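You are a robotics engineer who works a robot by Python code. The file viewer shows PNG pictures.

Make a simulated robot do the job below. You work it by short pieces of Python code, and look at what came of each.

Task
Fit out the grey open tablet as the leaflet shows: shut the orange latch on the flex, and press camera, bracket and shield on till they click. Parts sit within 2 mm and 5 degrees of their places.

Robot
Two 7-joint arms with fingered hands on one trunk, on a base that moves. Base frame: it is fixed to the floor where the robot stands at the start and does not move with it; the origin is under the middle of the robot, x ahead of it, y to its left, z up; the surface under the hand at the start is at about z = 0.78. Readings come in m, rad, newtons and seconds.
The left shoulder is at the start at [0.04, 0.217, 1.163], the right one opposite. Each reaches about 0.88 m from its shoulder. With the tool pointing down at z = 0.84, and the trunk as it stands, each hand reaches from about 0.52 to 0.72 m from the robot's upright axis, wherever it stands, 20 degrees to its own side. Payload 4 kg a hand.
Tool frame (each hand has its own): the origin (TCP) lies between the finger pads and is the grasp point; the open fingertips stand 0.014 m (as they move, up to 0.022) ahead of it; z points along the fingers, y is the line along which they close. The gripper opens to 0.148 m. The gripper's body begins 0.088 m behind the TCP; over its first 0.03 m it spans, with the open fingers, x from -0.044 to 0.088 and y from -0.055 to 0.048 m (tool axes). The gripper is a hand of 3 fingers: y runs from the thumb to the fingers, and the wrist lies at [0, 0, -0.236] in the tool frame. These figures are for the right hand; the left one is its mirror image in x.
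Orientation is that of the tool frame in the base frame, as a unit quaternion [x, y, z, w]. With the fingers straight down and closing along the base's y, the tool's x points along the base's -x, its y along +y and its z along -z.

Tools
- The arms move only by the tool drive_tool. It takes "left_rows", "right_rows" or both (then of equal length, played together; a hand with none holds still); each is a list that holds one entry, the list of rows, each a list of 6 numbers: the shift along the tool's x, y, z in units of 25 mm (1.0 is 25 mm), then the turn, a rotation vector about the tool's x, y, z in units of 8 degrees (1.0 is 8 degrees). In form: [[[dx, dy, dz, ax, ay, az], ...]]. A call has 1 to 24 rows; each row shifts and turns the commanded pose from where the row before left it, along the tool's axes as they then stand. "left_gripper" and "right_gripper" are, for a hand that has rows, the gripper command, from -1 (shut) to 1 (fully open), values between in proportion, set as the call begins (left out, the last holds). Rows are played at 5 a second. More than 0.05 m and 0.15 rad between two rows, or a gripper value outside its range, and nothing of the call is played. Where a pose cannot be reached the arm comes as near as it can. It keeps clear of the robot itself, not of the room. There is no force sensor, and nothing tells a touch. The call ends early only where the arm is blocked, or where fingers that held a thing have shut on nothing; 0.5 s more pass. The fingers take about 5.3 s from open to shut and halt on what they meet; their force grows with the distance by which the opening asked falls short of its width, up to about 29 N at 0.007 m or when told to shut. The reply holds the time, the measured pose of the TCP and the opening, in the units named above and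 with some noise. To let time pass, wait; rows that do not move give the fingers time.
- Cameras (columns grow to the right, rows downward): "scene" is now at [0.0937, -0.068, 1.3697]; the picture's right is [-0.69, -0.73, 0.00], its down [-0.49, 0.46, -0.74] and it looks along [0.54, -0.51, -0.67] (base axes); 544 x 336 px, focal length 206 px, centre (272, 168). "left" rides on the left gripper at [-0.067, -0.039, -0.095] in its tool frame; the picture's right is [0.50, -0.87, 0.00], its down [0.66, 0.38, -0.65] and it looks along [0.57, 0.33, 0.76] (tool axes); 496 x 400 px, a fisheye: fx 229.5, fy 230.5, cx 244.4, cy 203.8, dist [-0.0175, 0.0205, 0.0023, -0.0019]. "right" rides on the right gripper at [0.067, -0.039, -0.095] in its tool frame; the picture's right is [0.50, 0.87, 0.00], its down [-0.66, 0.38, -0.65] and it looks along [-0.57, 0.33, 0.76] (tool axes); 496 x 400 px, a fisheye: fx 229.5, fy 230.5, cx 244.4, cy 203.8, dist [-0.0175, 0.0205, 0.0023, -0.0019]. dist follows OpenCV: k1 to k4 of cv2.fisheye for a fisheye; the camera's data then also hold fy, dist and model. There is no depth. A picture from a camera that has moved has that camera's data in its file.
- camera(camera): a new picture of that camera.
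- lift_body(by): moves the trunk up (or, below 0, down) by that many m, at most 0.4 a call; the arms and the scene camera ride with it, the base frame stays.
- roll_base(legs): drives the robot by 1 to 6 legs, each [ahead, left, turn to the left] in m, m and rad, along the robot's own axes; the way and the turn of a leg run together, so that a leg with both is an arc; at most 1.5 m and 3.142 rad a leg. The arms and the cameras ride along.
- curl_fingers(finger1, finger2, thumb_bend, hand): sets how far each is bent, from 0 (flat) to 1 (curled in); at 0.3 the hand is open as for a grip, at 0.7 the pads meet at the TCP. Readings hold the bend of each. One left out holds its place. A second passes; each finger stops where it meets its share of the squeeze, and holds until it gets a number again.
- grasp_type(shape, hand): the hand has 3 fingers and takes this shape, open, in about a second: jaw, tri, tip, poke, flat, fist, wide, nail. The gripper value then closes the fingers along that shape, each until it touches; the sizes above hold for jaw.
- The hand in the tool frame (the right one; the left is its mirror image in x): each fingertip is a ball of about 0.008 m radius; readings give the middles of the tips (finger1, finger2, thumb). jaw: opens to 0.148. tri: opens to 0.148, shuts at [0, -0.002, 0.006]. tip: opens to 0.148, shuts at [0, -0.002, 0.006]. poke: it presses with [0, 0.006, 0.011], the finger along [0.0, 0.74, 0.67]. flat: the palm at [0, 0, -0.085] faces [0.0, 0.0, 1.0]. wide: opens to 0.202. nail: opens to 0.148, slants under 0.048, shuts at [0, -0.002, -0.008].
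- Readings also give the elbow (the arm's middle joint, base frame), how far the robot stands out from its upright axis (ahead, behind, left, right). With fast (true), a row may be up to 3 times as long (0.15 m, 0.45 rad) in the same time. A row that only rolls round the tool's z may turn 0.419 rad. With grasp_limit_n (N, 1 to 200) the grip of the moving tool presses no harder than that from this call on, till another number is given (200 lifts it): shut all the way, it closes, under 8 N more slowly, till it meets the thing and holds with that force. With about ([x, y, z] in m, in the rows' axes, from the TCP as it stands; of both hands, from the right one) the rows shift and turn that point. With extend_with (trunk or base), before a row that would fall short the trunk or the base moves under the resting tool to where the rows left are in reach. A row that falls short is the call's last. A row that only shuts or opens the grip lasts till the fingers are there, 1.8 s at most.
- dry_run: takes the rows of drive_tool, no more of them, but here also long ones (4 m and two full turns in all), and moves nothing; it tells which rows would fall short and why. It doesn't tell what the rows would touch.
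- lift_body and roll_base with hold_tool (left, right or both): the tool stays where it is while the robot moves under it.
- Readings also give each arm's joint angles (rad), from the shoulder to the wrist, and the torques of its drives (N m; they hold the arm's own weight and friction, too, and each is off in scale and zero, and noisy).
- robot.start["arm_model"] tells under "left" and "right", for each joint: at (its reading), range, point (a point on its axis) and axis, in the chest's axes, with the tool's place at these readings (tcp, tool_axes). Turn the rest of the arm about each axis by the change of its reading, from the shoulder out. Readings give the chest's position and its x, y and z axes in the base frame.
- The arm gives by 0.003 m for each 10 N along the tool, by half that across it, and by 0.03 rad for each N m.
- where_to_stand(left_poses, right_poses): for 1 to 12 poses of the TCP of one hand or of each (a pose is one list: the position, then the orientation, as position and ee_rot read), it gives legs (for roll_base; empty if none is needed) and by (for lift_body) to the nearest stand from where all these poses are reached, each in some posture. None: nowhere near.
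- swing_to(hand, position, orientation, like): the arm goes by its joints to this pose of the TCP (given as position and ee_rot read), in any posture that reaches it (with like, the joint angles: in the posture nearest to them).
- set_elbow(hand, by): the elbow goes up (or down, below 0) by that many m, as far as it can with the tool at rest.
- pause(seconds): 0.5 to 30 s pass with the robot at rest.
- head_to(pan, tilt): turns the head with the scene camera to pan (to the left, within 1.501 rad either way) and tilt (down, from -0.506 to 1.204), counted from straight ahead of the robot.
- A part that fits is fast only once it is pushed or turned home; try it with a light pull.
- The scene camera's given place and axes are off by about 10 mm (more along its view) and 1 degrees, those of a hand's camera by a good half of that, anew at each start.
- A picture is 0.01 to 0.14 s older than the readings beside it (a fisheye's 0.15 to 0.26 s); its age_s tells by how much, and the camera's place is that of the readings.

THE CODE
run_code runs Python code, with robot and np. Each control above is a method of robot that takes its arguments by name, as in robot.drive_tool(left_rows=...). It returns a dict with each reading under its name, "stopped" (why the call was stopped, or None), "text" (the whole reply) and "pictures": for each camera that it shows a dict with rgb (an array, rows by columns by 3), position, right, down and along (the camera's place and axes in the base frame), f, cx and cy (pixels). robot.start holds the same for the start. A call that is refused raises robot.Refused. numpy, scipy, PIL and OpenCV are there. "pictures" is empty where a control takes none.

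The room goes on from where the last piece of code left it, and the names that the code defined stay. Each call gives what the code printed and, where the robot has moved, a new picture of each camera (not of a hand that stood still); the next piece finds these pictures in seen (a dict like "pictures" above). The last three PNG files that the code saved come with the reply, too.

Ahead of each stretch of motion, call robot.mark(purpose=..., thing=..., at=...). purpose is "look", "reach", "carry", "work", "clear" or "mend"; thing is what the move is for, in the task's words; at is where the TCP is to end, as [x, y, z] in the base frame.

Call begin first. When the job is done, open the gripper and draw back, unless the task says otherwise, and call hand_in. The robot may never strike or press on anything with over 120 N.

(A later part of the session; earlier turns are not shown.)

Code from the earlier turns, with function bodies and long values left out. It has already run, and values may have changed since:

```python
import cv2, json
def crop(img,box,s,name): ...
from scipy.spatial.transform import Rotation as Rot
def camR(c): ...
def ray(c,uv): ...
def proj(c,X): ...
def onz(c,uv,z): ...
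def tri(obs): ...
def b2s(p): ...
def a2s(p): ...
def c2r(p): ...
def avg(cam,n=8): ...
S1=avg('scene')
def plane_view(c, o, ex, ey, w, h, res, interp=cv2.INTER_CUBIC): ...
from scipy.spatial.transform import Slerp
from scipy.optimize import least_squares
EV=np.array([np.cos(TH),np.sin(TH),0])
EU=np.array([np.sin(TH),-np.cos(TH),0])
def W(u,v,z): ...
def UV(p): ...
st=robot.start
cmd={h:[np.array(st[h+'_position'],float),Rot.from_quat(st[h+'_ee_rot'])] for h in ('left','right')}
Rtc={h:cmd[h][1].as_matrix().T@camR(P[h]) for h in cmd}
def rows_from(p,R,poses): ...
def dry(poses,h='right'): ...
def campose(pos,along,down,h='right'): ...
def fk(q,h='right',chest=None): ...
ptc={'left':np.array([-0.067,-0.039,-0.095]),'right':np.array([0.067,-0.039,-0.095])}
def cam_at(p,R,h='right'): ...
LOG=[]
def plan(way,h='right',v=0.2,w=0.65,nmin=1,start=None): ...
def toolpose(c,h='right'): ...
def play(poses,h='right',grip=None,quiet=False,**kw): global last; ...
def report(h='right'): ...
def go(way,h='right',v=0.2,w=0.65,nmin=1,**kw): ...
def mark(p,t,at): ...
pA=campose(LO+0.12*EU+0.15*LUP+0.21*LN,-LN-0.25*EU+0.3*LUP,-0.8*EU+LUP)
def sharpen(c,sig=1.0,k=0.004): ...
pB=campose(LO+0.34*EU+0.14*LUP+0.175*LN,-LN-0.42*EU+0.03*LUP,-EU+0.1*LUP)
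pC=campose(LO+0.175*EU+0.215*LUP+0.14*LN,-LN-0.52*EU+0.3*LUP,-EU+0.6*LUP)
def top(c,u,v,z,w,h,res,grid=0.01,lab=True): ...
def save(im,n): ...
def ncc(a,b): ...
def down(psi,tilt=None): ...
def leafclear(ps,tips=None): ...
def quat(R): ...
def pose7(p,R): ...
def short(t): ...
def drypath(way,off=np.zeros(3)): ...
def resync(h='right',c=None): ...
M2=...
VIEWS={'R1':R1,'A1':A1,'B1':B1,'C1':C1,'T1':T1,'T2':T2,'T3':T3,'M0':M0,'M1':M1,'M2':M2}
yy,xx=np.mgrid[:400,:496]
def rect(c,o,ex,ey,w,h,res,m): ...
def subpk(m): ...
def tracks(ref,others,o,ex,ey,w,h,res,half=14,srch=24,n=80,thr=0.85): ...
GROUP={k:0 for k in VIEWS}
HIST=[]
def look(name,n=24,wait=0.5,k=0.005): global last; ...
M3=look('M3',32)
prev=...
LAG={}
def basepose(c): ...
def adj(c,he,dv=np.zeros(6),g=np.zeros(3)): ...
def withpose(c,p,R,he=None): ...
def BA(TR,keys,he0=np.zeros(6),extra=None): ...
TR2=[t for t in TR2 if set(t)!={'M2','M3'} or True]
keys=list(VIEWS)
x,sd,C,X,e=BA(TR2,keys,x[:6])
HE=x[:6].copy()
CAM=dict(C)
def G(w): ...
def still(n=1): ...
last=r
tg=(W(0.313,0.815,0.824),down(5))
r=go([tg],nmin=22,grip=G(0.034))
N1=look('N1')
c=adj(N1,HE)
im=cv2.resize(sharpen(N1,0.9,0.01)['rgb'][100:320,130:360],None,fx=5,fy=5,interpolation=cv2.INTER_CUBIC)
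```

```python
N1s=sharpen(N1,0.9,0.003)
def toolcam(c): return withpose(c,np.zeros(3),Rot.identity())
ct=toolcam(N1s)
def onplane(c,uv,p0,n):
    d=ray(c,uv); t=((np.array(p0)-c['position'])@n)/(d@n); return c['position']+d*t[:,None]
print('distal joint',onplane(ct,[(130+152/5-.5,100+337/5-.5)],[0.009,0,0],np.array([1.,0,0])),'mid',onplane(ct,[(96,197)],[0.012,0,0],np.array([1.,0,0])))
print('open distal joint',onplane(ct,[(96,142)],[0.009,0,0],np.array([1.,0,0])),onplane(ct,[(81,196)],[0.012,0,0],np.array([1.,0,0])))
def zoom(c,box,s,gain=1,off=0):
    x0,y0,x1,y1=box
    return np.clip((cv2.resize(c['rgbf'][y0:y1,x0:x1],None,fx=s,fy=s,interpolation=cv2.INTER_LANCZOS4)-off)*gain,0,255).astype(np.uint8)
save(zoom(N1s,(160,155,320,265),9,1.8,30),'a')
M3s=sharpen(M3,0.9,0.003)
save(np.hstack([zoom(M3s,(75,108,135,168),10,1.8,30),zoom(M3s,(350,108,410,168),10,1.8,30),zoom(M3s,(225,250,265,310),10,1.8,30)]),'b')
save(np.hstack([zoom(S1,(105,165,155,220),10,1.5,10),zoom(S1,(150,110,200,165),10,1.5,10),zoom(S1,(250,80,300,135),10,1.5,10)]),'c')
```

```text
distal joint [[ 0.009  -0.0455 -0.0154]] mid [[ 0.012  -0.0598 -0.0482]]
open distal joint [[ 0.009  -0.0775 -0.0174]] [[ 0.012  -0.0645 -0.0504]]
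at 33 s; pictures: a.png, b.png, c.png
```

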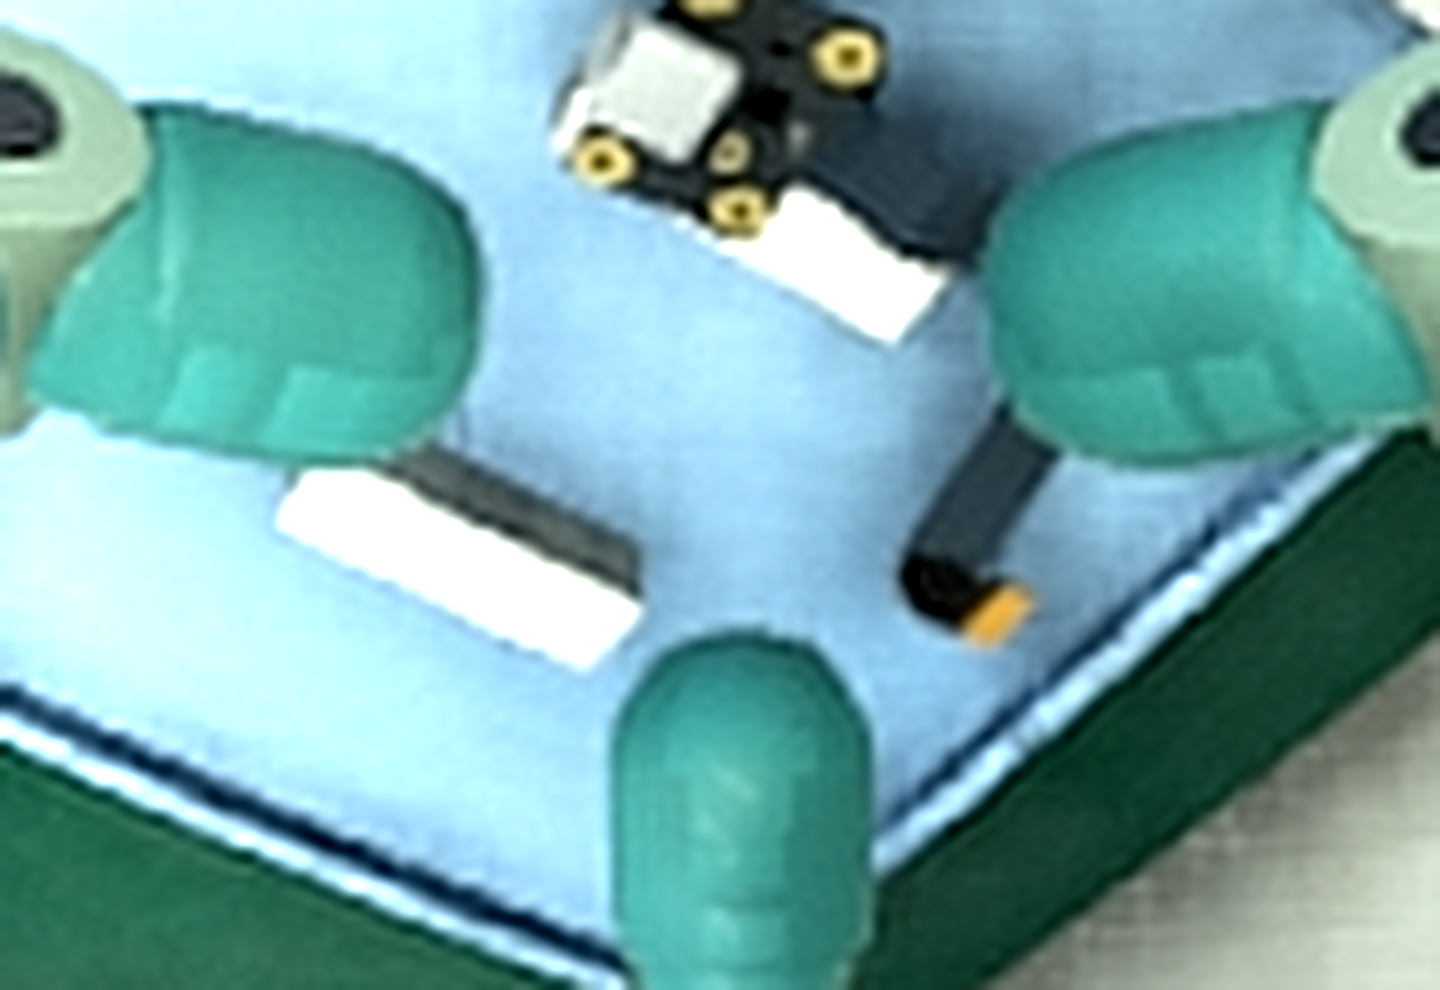

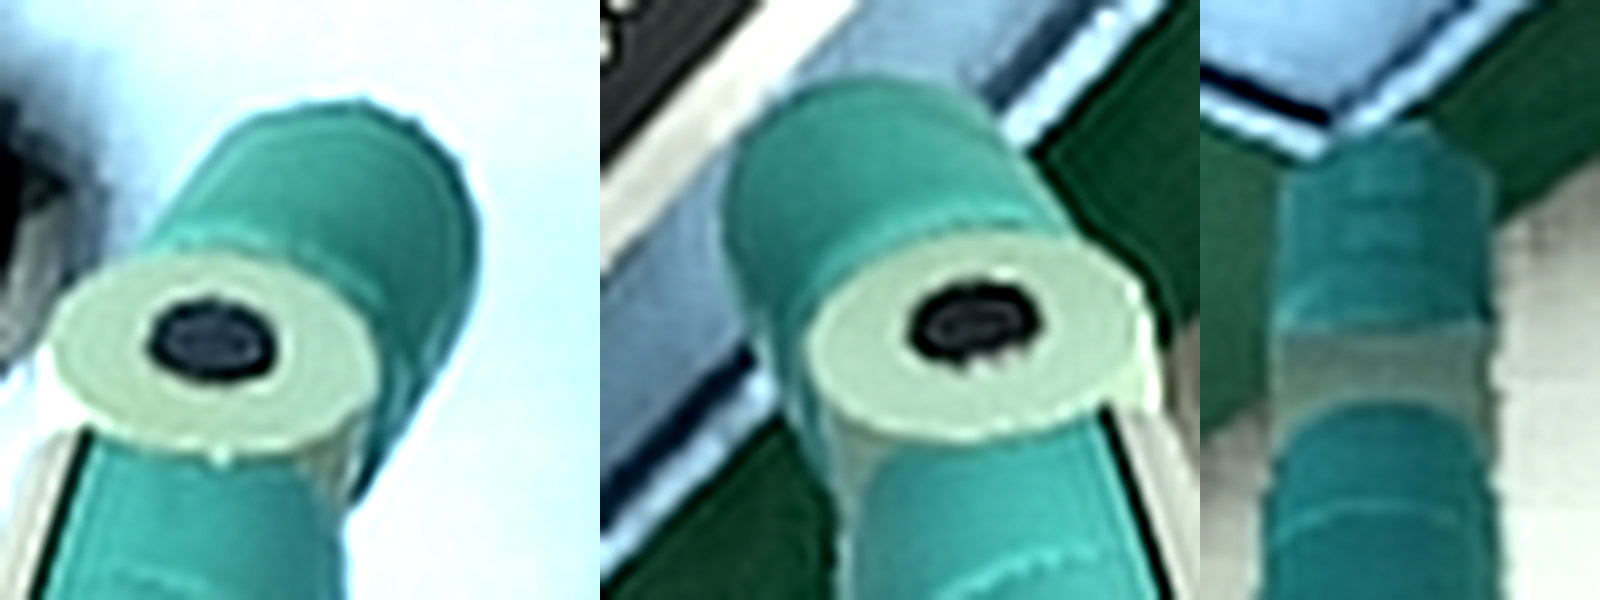

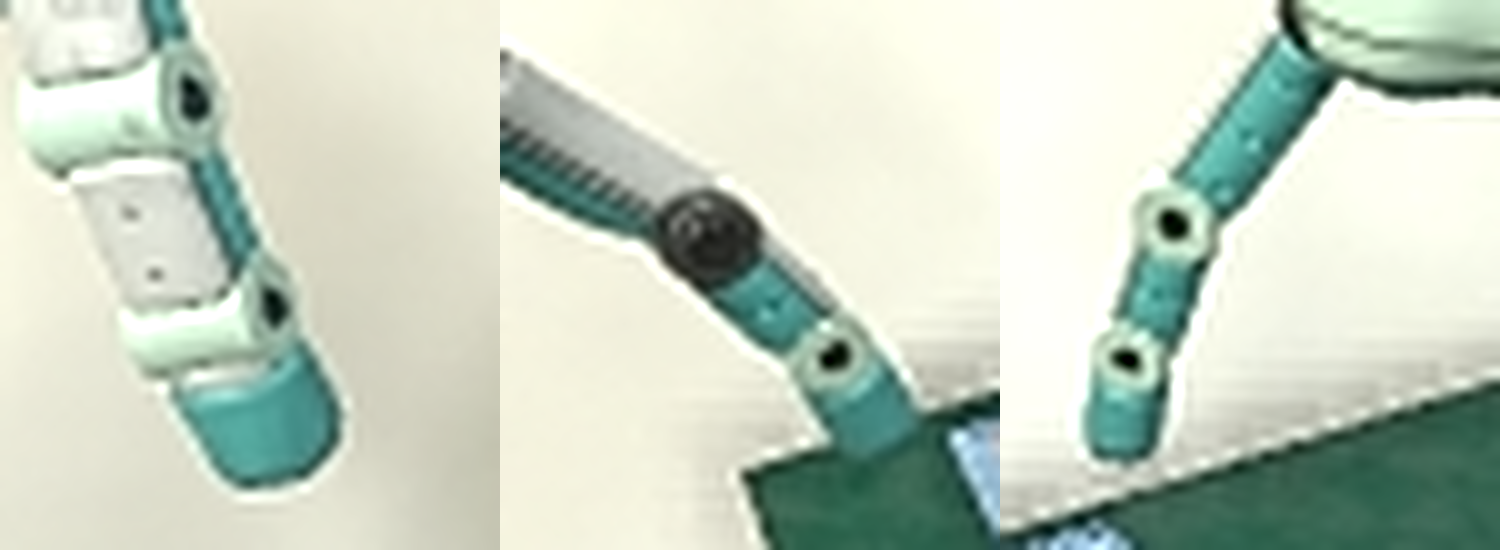

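```python
SH={k:sharpen(CAM[k],0.9,0.005) for k in CAM}
def panel(cs,u,v,z,w,h,res,grid=0.005,gain=1.0):
    ims=[]
    for c in cs:
        if isinstance(c,str): c=SH[c]
        if gain!=1: c=dict(c); c['rgbf']=c['rgbf']*gain
        ims.append(top(c,u,v,z,w,h,res,grid))
    return np.hstack(ims)
for k in ('T1','T2','T3','A1','C1','R1'): print(k,UV(CAM[k]['position']))
save(panel(['T1','T2'],0.512,0.48,0.81,0.09,0.11,0.0001,gain=1.3),'a')
save(panel(['A1','C1','R1'],0.522,0.47,0.81,0.08,0.15,0.00014,0.01,gain=1.3),'b')
im=top(SH['T1'],0.42,0.45,0.81,0.29,0.2,0.00017)
for t,Xi,ei in zip(TR2,X,e):
    q=UV(Xi)
    if 'T1' in t and 'T2' in t and ei<0.5:
        p=(int((q[0]-0.42)/0.00017+im.shape[1]/2),int(-(q[1]-0.45)/0.00017+im.shape[0]/2)); cv2.circle(im,p,2,(255,0,0),-1); cv2.putText(im,'%.1f'%((q[2]-0.8)*1000),p,0,.42,(0,255,0))
save(im,'c')
```

```text
T1 [0.4714 0.389  0.9612]
T2 [0.3599 0.4745 0.9642]
T3 [0.3596 0.473  0.9643]
A1 [0.6998 0.3267 1.0154]
C1 [0.7575 0.4186 1.0376]
R1 [0.3399 0.3443 1.2139]
at 33 s; pictures: a.png, b.png, c.png
```

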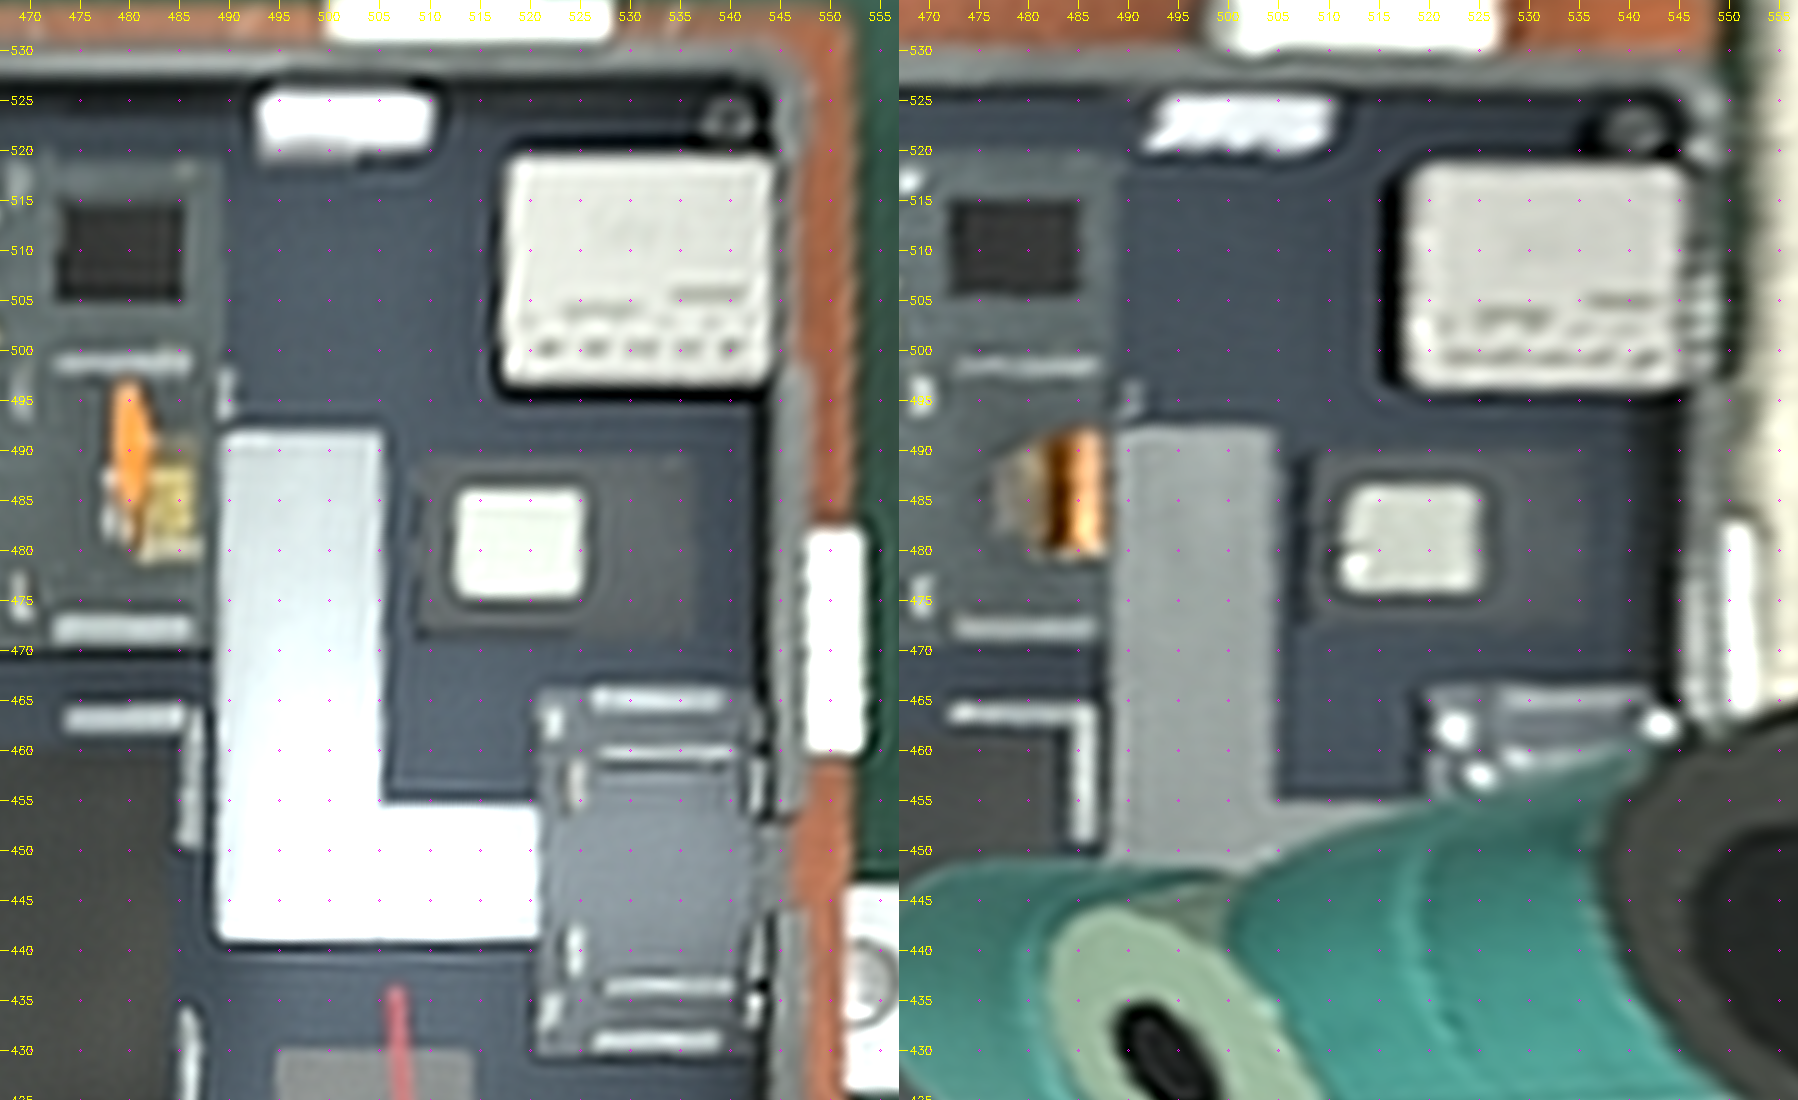

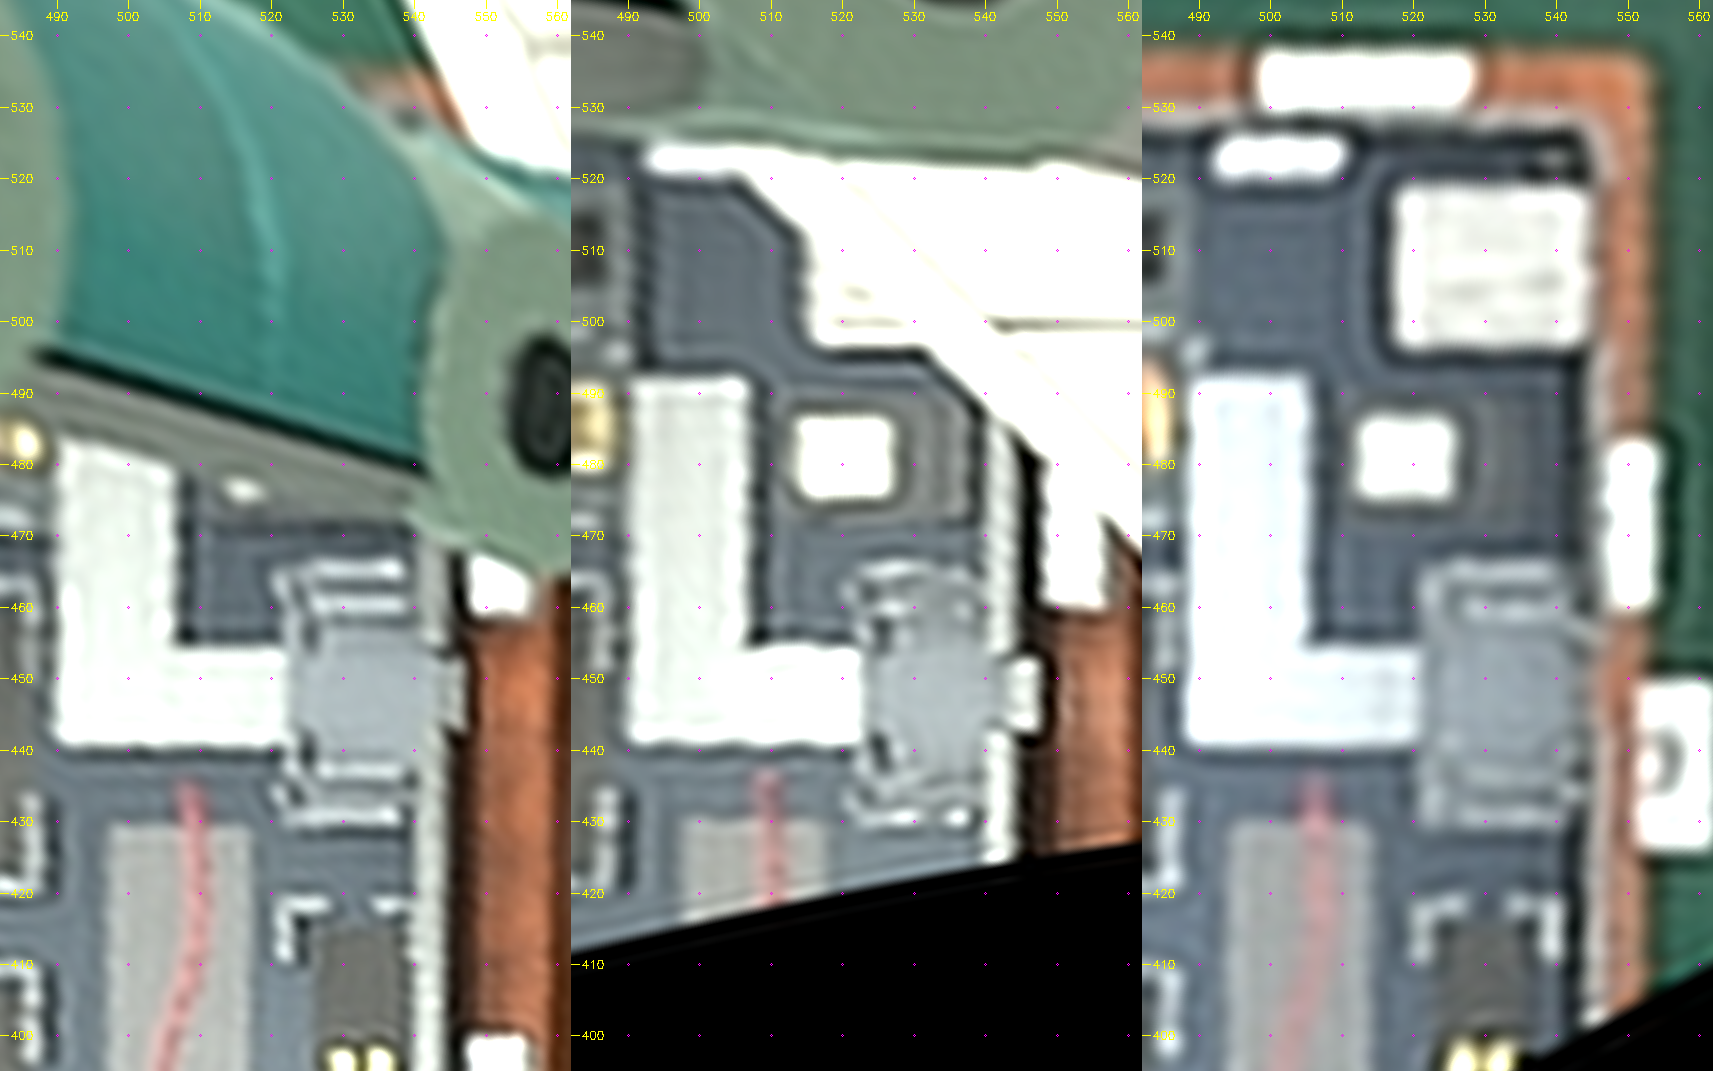

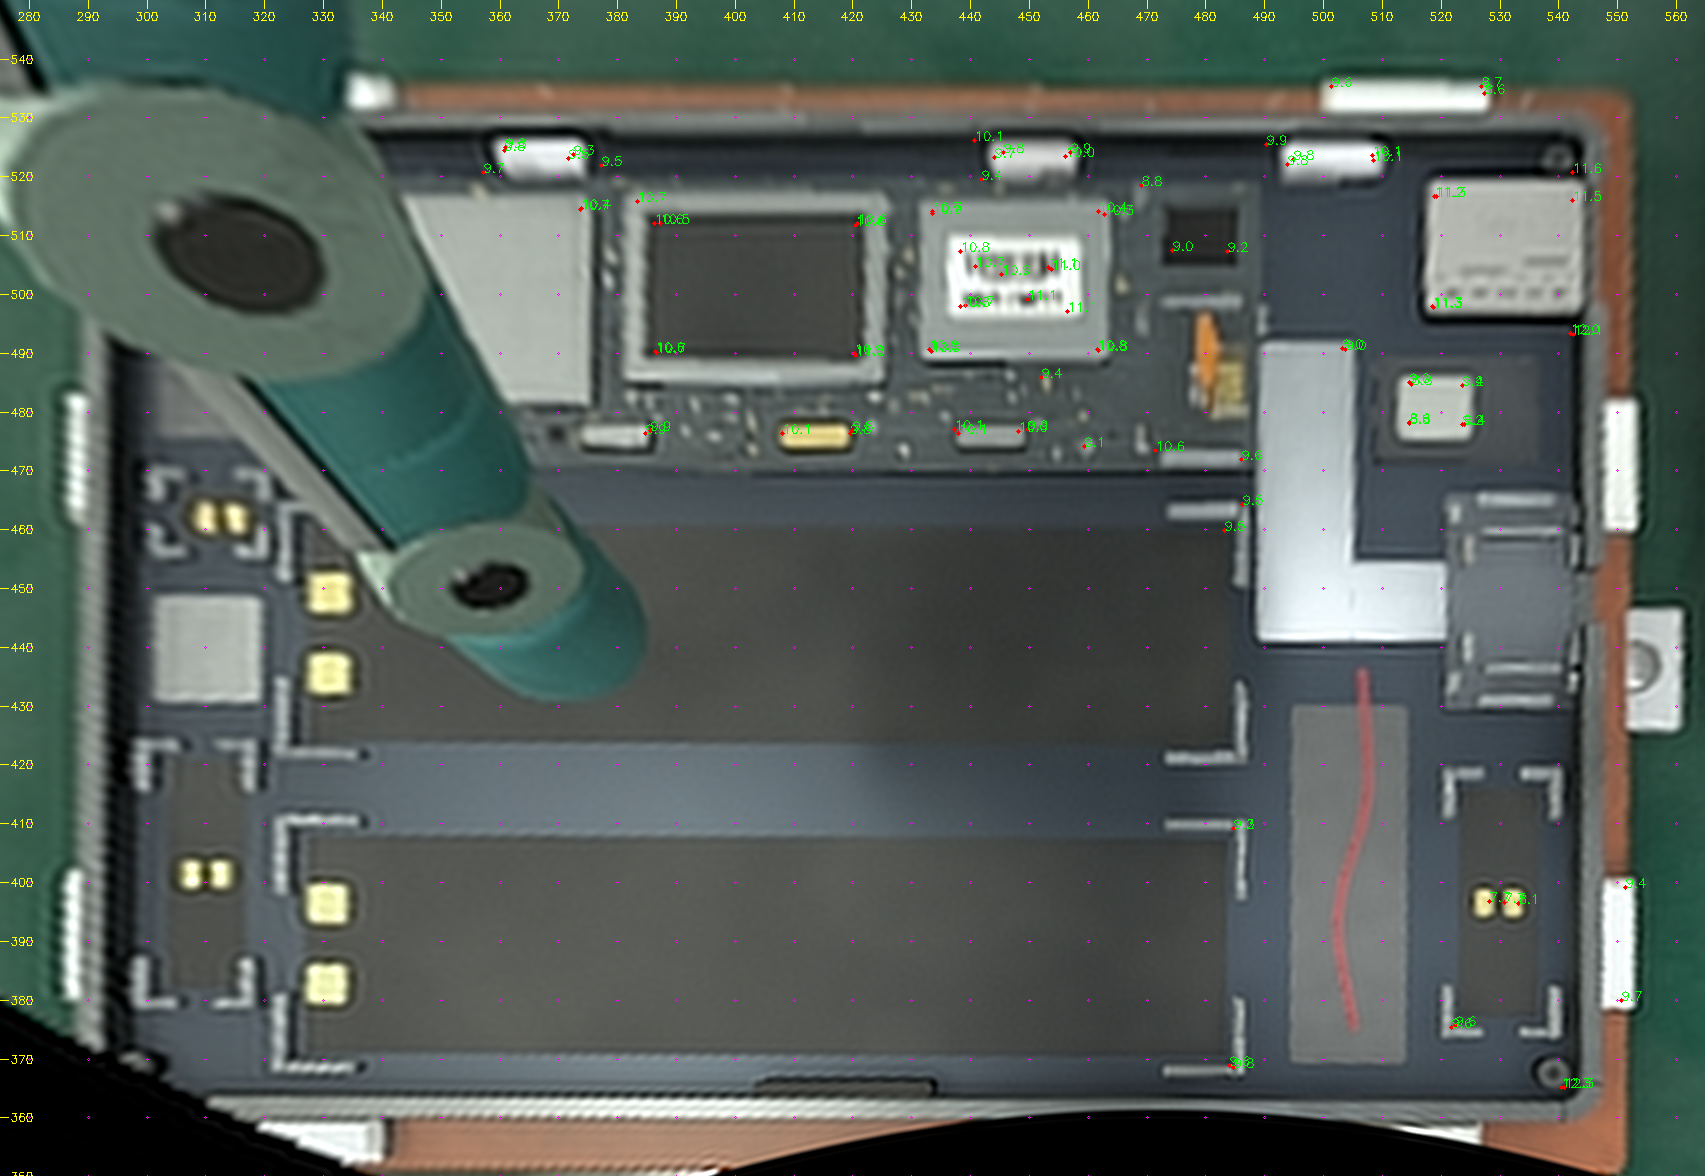

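```python
def fingermask(c):
    im=cv2.GaussianBlur(c['rgbf'],(0,0),1.0); m=np.ones((400,496),np.uint8)
    ct=toolcam(c); tips=np.array(c['rd']['right_fingertips'])
    for t in tips:
        d=np.r_[t[:2]/np.linalg.norm(t[:2]),0]; r=np.linalg.norm(t[:2])
        if t[2]<-0.002: pts=[t,d*(r+0.021)+[0,0,-0.0155],d*(0.06+(r-0.025)*0.6)+[0,0,-0.048],d*0.04+[0,0,-0.09]]
        else: pts=[t,d*(r+0.003)+[0,0,-0.017],d*(0.045+r*0.25)+[0,0,-0.048],d*0.04+[0,0,-0.09]]
        for a,b,ra,rb in zip(pts[:-1],pts[1:],(0.0105,0.014,0.017),(0.014,0.017,0.017)):
            for s in np.linspace(0,1,12):
                Xp=a+(b-a)*s; q=proj(ct,Xp)[0]; cv2.circle(m,(int(q[0]),int(q[1])),int(245*(ra+(rb-ra)*s)/np.linalg.norm(Xp-ct['position'])),0,-1)
    m[335:]=0; m[np.hypot(xx-244.4,yy-203.8)>255]=0; m[:2]=0
    return m
def register(name,refs,u,v,z,w,h,res=0.0004,half=12,srch=14,prior=1.0,n=120,verbose=True):
    """refine the pose of view `name` against views with fixed poses"""
    c0=VIEWS[name]
    if 'mask' not in c0: c0['mask']=fingermask(c0)
    c=adj(c0,HE); keep=dict(VIEWS)
    try:
        VIEWS[name]=c
        for k in refs: VIEWS[k]=CAM[k]
        T=tracks(name,refs,W(u,v,z),EU,-EV,w,h,res,half,srch,n,0.87)
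    finally: VIEWS.update(keep)
    A0=np.zeros((len(T),3,3));b0=np.zeros((len(T),3))
    for i,t in enumerate(T):
        for k in t:
            if k!=name:
                d=ray(CAM[k],t[k])[0]; M=(np.eye(3)-np.outer(d,d))/(np.linalg.norm(onz(CAM[k],t[k],z)[0]-CAM[k]['position'])/0.14)**2; A0[i]+=M; b0[i]+=M@CAM[k]['position']
        A0[i,2,2]+=0.003; b0[i,2]+=0.003*z
    uv=np.array([t[name] for t in T]); rc=ray(c,uv)@camR(c)
    idx={k:[i for i,t in enumerate(T) if k in t] for k in refs}; idx={k:a for k,a in idx.items() if a}; uvs={k:np.array([T[i][k] for i in idx[k]]) for k in idx}
    def f(x,raw=False):
        cc=adj(c0,HE,x); d=rc@camR(cc).T; M=np.eye(3)-d[:,:,None]*d[:,None,:]
        X=np.linalg.solve(A0+M,(b0+M@cc['position'])[...,None])[...,0]
        r=np.concatenate([(proj(cc,X)-uv).ravel()]+[(proj(CAM[k],X[idx[k]])-uvs[k]).ravel() for k in idx])/0.25
        if raw: return r*0.25
        return np.r_[np.sign(r)*np.sqrt(2*np.log1p(r*r/2)),x/np.array([0.0005]*3+[0.0016]*3)/prior]
    s=least_squares(f,np.zeros(6),x_scale=0.001)
    CAM[name]=adj(c0,HE,s.x); SH[name]=sharpen(CAM[name],0.9,0.004)
    cm=c0['cmd']; e=np.r_[UV(CAM[name]['tp']-cm[0]),UV((CAM[name]['tR']*cm[1].inv()).as_rotvec())]*1000
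    if verbose: print(name,'n',len(T),'med px',np.median(np.abs(f(s.x,True))).round(2),'corr',(np.r_[UV(s.x[:3]),UV(s.x[3:])]*1000).round(1),'vs cmd',e.round(1))
    return e
register('N1',['M1','M2','M3'],0.3,0.78,0.79,0.26,0.26)
def blob(c,u,v,z,r,fn,res=0.00005,it=3):
    for _ in range(it):
        im=top(c,u,v,z,2*r,2*r,res,0).astype(float); n=im.shape[0]; a=(np.arange(n)-n/2)*res
        wv=np.clip(fn(im),0,None)*(np.hypot(a[None],a[:,None])<r); u+=(wv.sum(0)@a)/wv.sum(); v-=(wv.sum(1)@a)/wv.sum()
    return u,v
def triuv(obs,z):
    X,res=tri([(CAM[k],proj(CAM[k],W(u,v,z))[0]) for k,(u,v) in obs]); return (UV(X)*1000).round(2),res
gold=lambda im:im[...,0]-im[...,2]-15
save(panel(['M1','M3','N1'],0.327,0.835,0.792,0.06,0.076,0.0001),'a')
for u,v in [(0.306,0.8085),(0.305,0.8195),(0.322,0.81),(0.3205,0.8205)]:
    print(triuv([(k,blob(CAM[k],u,v,0.792,0.0032,gold)) for k in ('M1','M3','N1')],0.792))
```

```text
N1 n 60 med px 0.05 corr [-0.6  0.2  0.2 -1.  -0.2  0.6] vs cmd [ 0.5 -0.7  0.  -1.   4.1  5. ]
(array([305.12, 806.04, 793.83]), [array([ 0.1, -0.1]), array([-0.1,  0.1]), array([0.1, 0.2])])
(array([304.76, 817.29, 792.19]), [array([-0.1,  0.1]), array([ 0.1, -0.1]), array([-0.1, -0. ])])
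(array([321.24, 807.31, 793.14]), [array([-0.1,  0.1]), array([ 0.1, -0.1]), array([-0.1, -0.1])])
(array([319.98, 818.56, 792.26]), [array([-0.1,  0.1]), array([ 0.1, -0.1]), array([-0.1, -0.1])])
at 33 s; pictures: a.png
```

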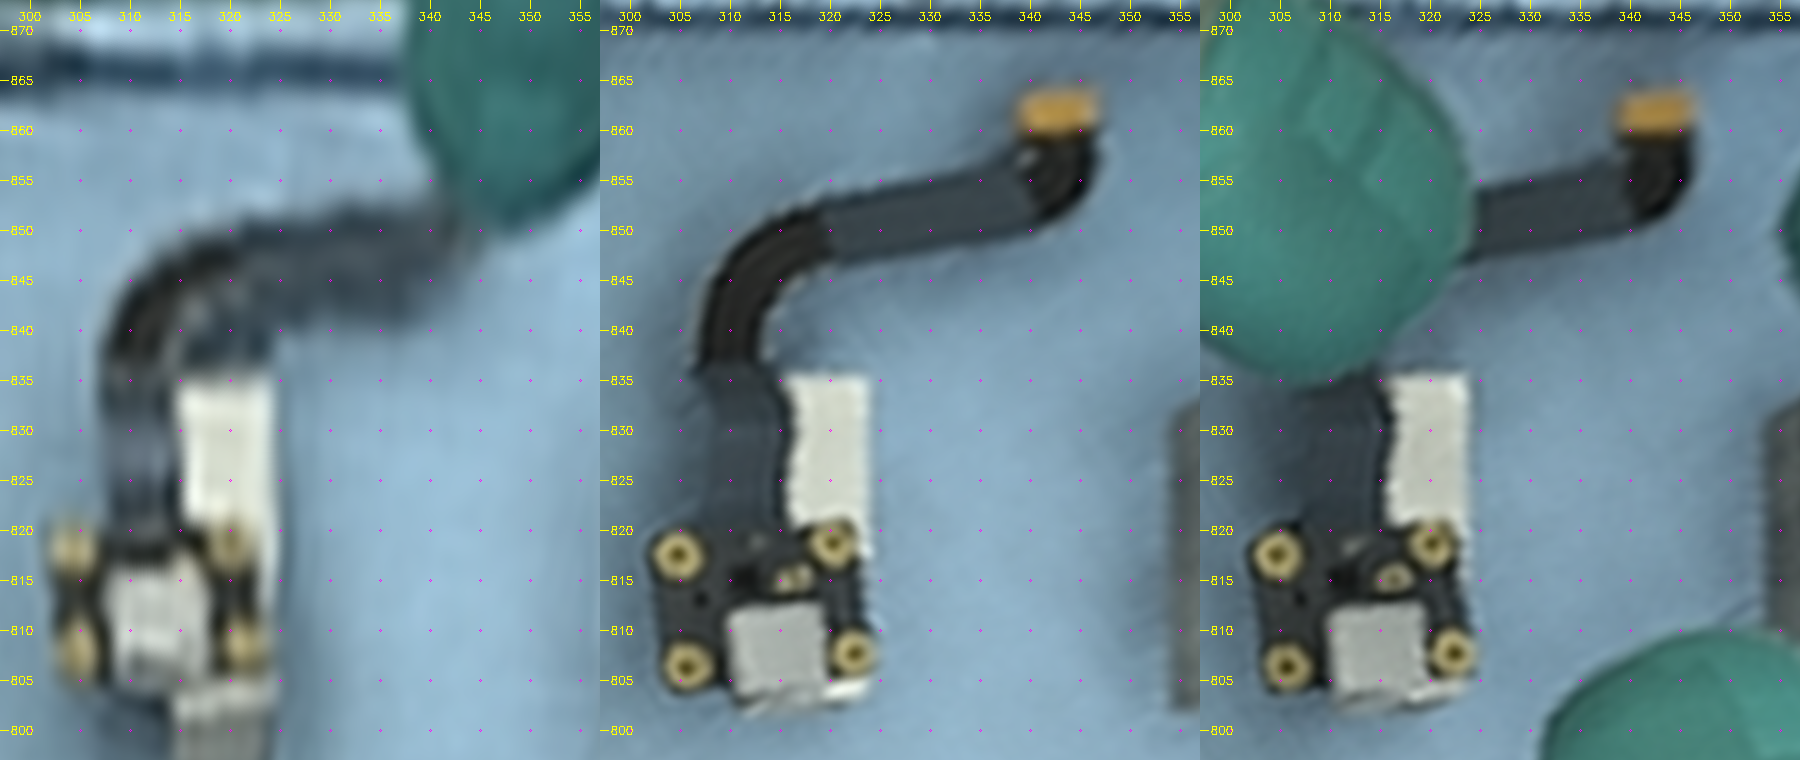

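```python
def overlay_tips(c,box,s,tips=None,gain=1.5,off=20,r=0.008):
    im=zoom(c,box,s,gain,off); ct=toolcam(c)
    for t in (c['rd']['right_fingertips'] if tips is None else tips):
        t=np.array(t); d=t-ct['position']; d/=np.linalg.norm(d); a=np.cross(d,[0,0,1.]); a/=np.linalg.norm(a); b=np.cross(d,a)
        th=np.linspace(0,2*np.pi,60); q=(proj(ct,t+r*(np.cos(th)[:,None]*a+np.sin(th)[:,None]*b))-box[:2]+.5)*s-.5
        cv2.polylines(im,[q.round().astype(np.int32)],True,(255,0,0),1)
    return im
tp=[[0.071,0.041,0.006],[-0.071,0.041,0.006],[0,-0.082,0.006]]
save(np.hstack([overlay_tips(SH['C1'],b,10,tp,1.2,10) for b in [(75,108,135,168),(350,108,410,168),(225,250,265,310)]]),'a')
save(panel(['M1','M3'],0.36,0.775,0.785,0.11,0.14,0.00013),'b')
# floor height by photo-consistency of the posts' feet and tray edge
def sweep(keys,u,v,w,h,zs,res=0.0002):
    o=[]
    for z in zs:
        ims=[top(CAM[k],u,v,z,w,h,res,0) for k in keys]; o.append(np.mean([ncc(ims[0],b) for b in ims[1:]]))
    i=int(np.argmax(o)); return round(zs[i],4),round(o[i],3)
zs=np.arange(0.778,0.80,0.0002)
print('shield',sweep(['M1','M3'],0.385,0.655,0.014,0.02,zs),'bracket',sweep(['M1','M3'],0.397,0.761,0.022,0.036,zs),'floor',[sweep(['M1','M3'],u,v,0.03,0.03,zs) for u,v in [(0.33,0.725),(0.342,0.785),(0.3,0.735)]])
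```

```text
shield (np.float64(0.7884), np.float64(0.782)) bracket (np.float64(0.7884), np.float64(0.944)) floor [(np.float64(0.778), np.float64(-0.358)), (np.float64(0.8), np.float64(0.221)), (np.float64(0.8), np.float64(-0.05))]
at 33 s; pictures: a.png, b.png
```

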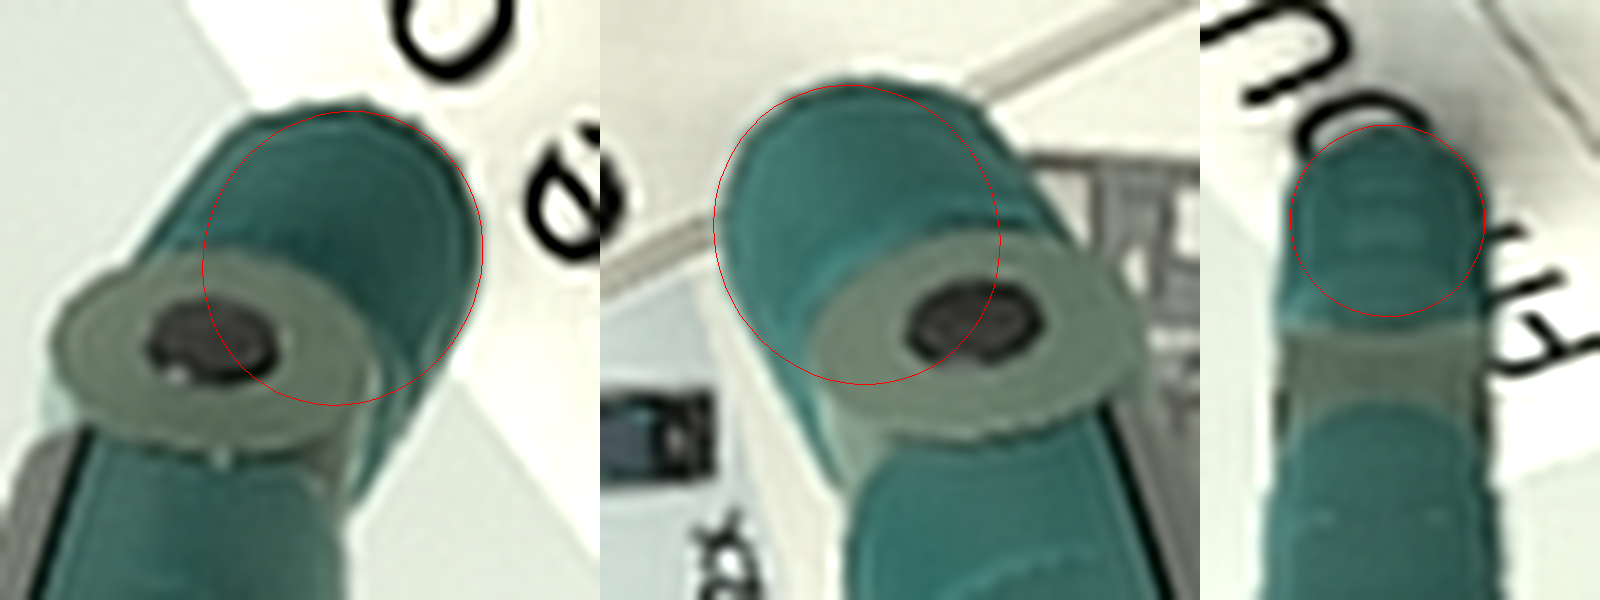

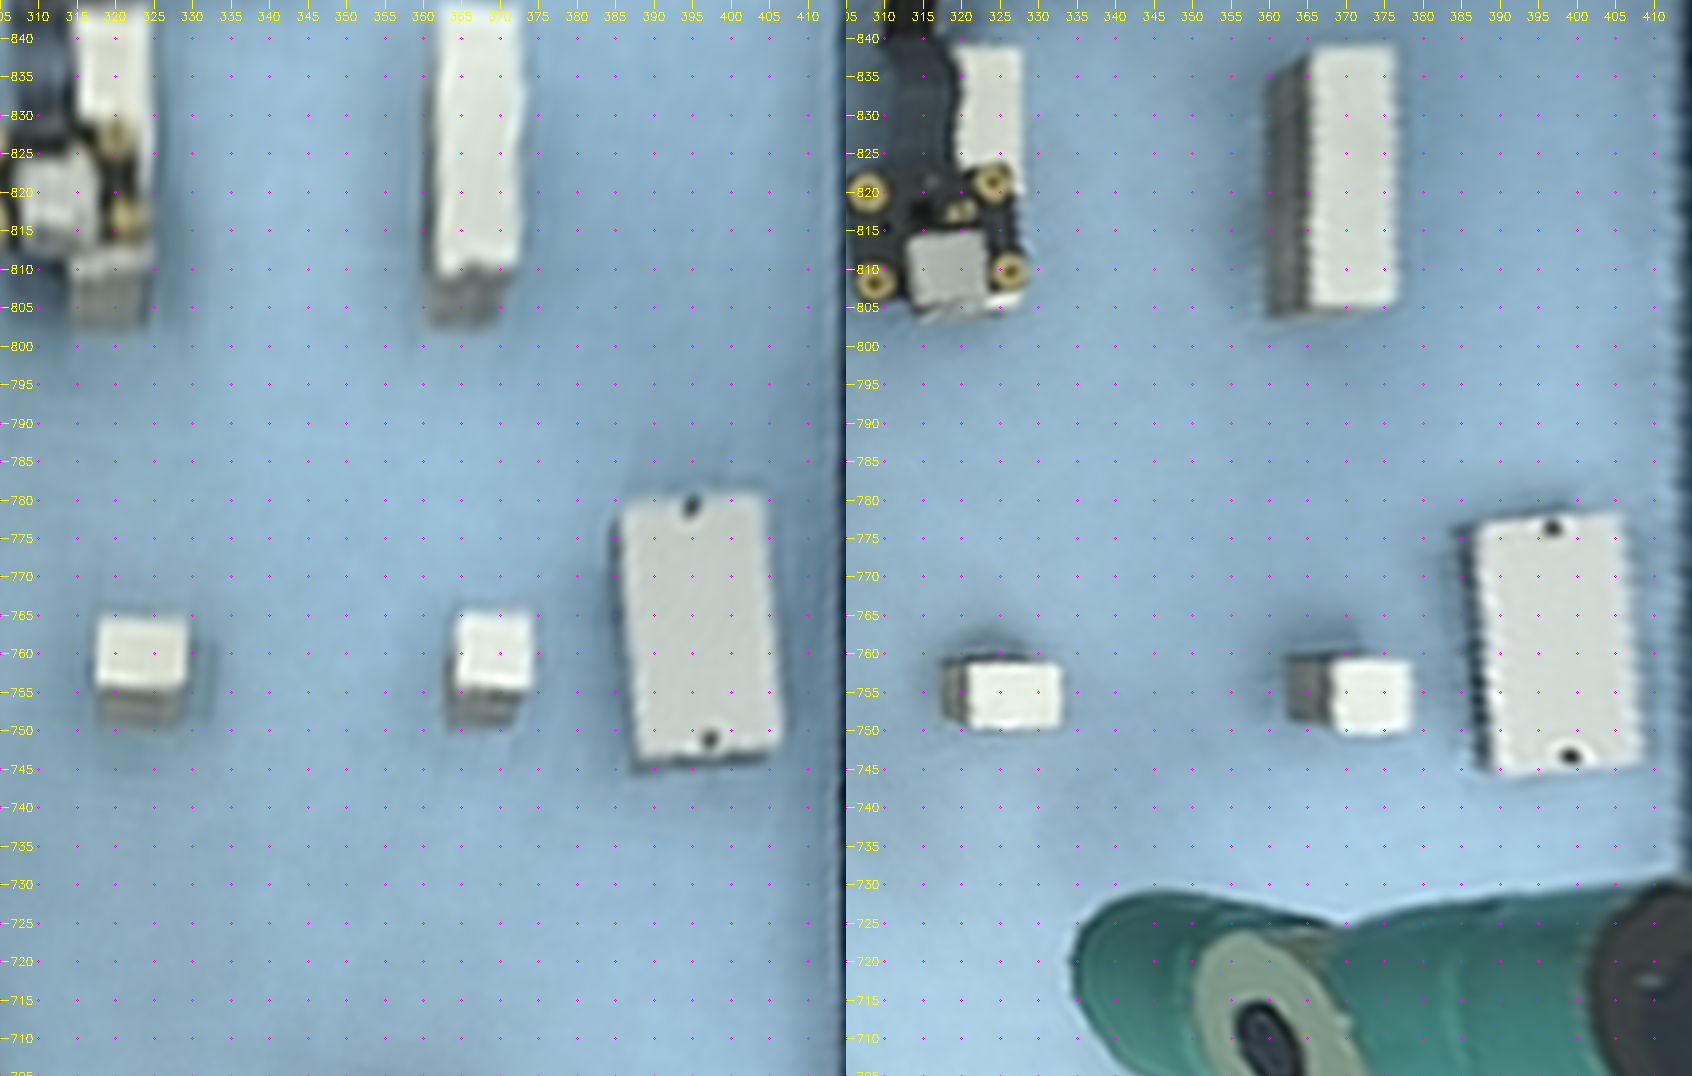

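```python
def sync(name): cmd['right']=[CAM[name]['tp'].copy(),CAM[name]['tR']]
def Wm(u,v,z): return W(u/1000,v/1000,z/1000)
def psi_of(R):
    y=UV(R.apply([0,1,0])); return np.degrees(np.arctan2(-y[0],y[1]))
def tipsw(name): c=CAM[name]; return UV(c['tp']+c['tR'].apply(c['rd']['right_fingertips']))*1000
def where(name):
    c=CAM[name]; print(name,'TCP',(UV(c['tp'])*1000).round(1),'psi',psi_of(c['tR']).round(1),'z',UV(c['tR'].apply([0,0,1])).round(3),'tips',(np.array(c['rd']['right_fingertips'])*1000).round(1).tolist(),'tq',c['rd']['right_joint torques'])
sync('N1')
tg=(Wm(312.8,808.1,798),down(4.5))
mark('reach','port with the flex',Wm(312.8,808.1,793))
go([tg],v=0.06,nmin=5,grip=G(0.022))
look('N2'); register('N2',['M1','M3','N1'],0.3,0.78,0.79,0.26,0.26); where('N2'); print(tipsw('N2'))
save(overlay_tips(SH['N2'],(180,140,310,260),9),'a')
```

```text
t 34.6 cmd [0.3128 0.8081 0.798 ] err mm [-0.2  0.8 -0.5] deg [ 0.35 -0.11 -0.33] open 0.0204 q [1.175, 1.717, -1.908, 0.93, -1.37, 1.22, 2.749]
N2 meas [-0.1  0.8 -0.4  6.  -1.9 -5.8] cam [-0.7 -0.2  0.2  7.  -3.  -7.3] open 0.0211
N2 n 54 med px 0.08 corr [ 0.3 -0.   0.3 -0.7 -2.4  3.8] vs cmd [-0.1  0.3  0.2  5.8 -4.9 -2.8]
N2 TCP [312.7 808.4 798.2] psi 4.3 z [ 0.005  0.006 -1.   ] tips [[15.9, 8.8, -7.6], [-15.3, 8.6, -8.4], [-0.4, -19.0, -8.0]] tq [1.27, 9.55, 4.18, -1.99, -0.12, -0.05, 0.0]
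[[296.1319 815.9202 805.7384]
 [327.2532 818.0767 806.7035]
 [314.4871 789.4313 806.0743]]
at 35 s; pictures: scene, right, a.png
```

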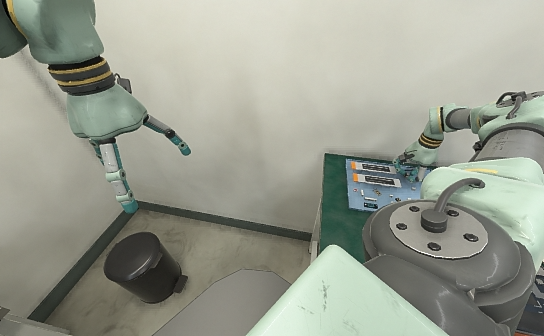

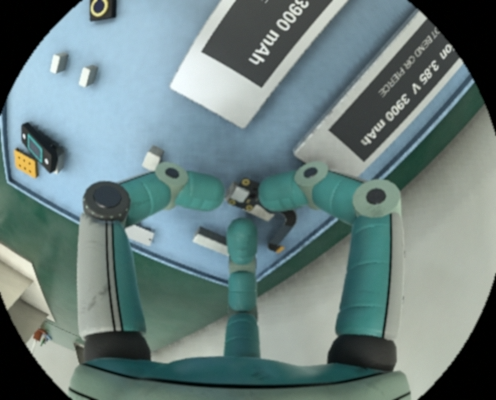

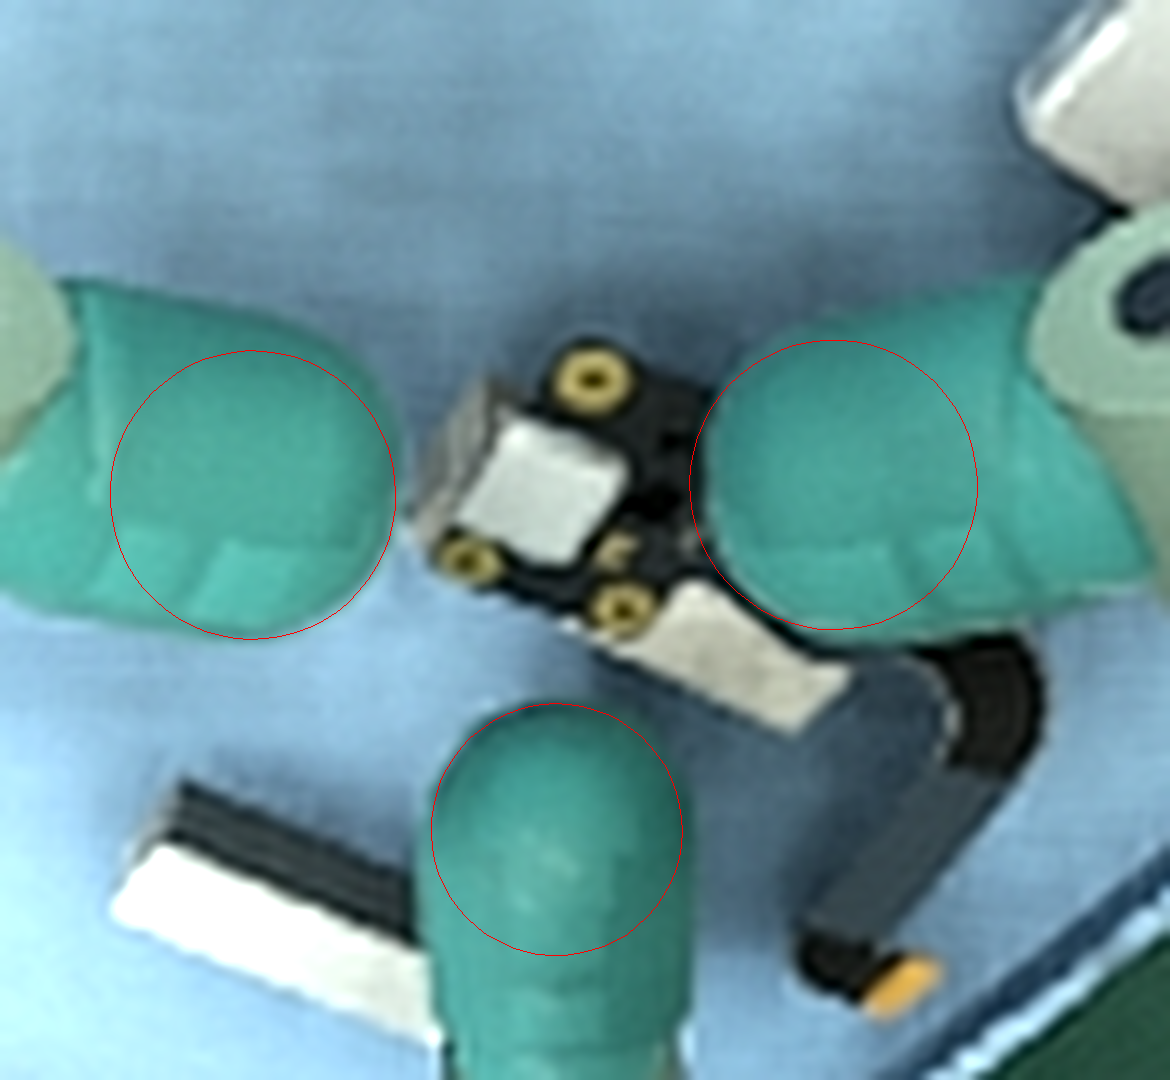

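```python
def rel(du,dv,dz,rot=(0,0,0)):
    return (cmd['right'][0]+Wm(du,dv,dz),Rot.from_rotvec(W(*np.radians(rot)))*cmd['right'][1])
for u,v in [(0.306,0.8065),(0.3205,0.8185)]:
    print([np.round(np.array(blob(CAM[k],u,v,0.793,0.0032,gold))*1000,1) for k in ('M3','N1','N2')])
go([rel(0.1,-0.3,-5.1)],v=0.02,nmin=2)
look('N3',12); register('N3',['M1','M3','N1'],0.3,0.78,0.79,0.26,0.26); where('N3')
print([np.round(np.array(blob(CAM[k],0.306,0.8065,0.793,0.0032,gold))*1000,1) for k in ('N2','N3')])
save(overlay_tips(SH['N3'],(180,140,310,260),9),'a')
save(panel(['M3','N2','N3'],0.327,0.835,0.792,0.06,0.076,0.0001),'b')
```

```text
[array([305.4, 806.3]), array([305.4, 806.2]), array([305.4, 806.1])]
[array([319.7, 818.3]), array([319.6, 818.4]), array([319.5, 818.1])]
t 35.9 cmd [0.3129 0.8078 0.7929] err mm [ 0.4  1.1 -1.1] deg [ 0.41 -0.02 -0.41] open 0.0211 q [1.173, 1.709, -1.934, 0.922, -1.339, 1.199, 2.745]
N3 meas [ 0.4  1.  -1.3  5.6  0.9 -4.3] cam [ 0.2 -0.6  0.1  7.9 -4.9 -4.6] open 0.0211
N3 n 53 med px 0.07 corr [-0.  -0.3  0.1 -0.8 -2.6  0.9] vs cmd [ 0.3 -0.1 -0.5  6.  -4.6 -3.5]
N3 TCP [313.2 807.7 792.4] psi 4.3 z [ 0.005  0.006 -1.   ] tips [[15.9, 8.8, -7.6], [-15.3, 8.6, -8.4], [-0.4, -19.0, -8.0]] tq [1.29, 9.08, 4.06, -2.44, -0.13, -0.06, 0.04]
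[array([305.4, 806.1]), array([305. , 805.6])]
at 36 s; pictures: scene, right, a.png, b.png
```

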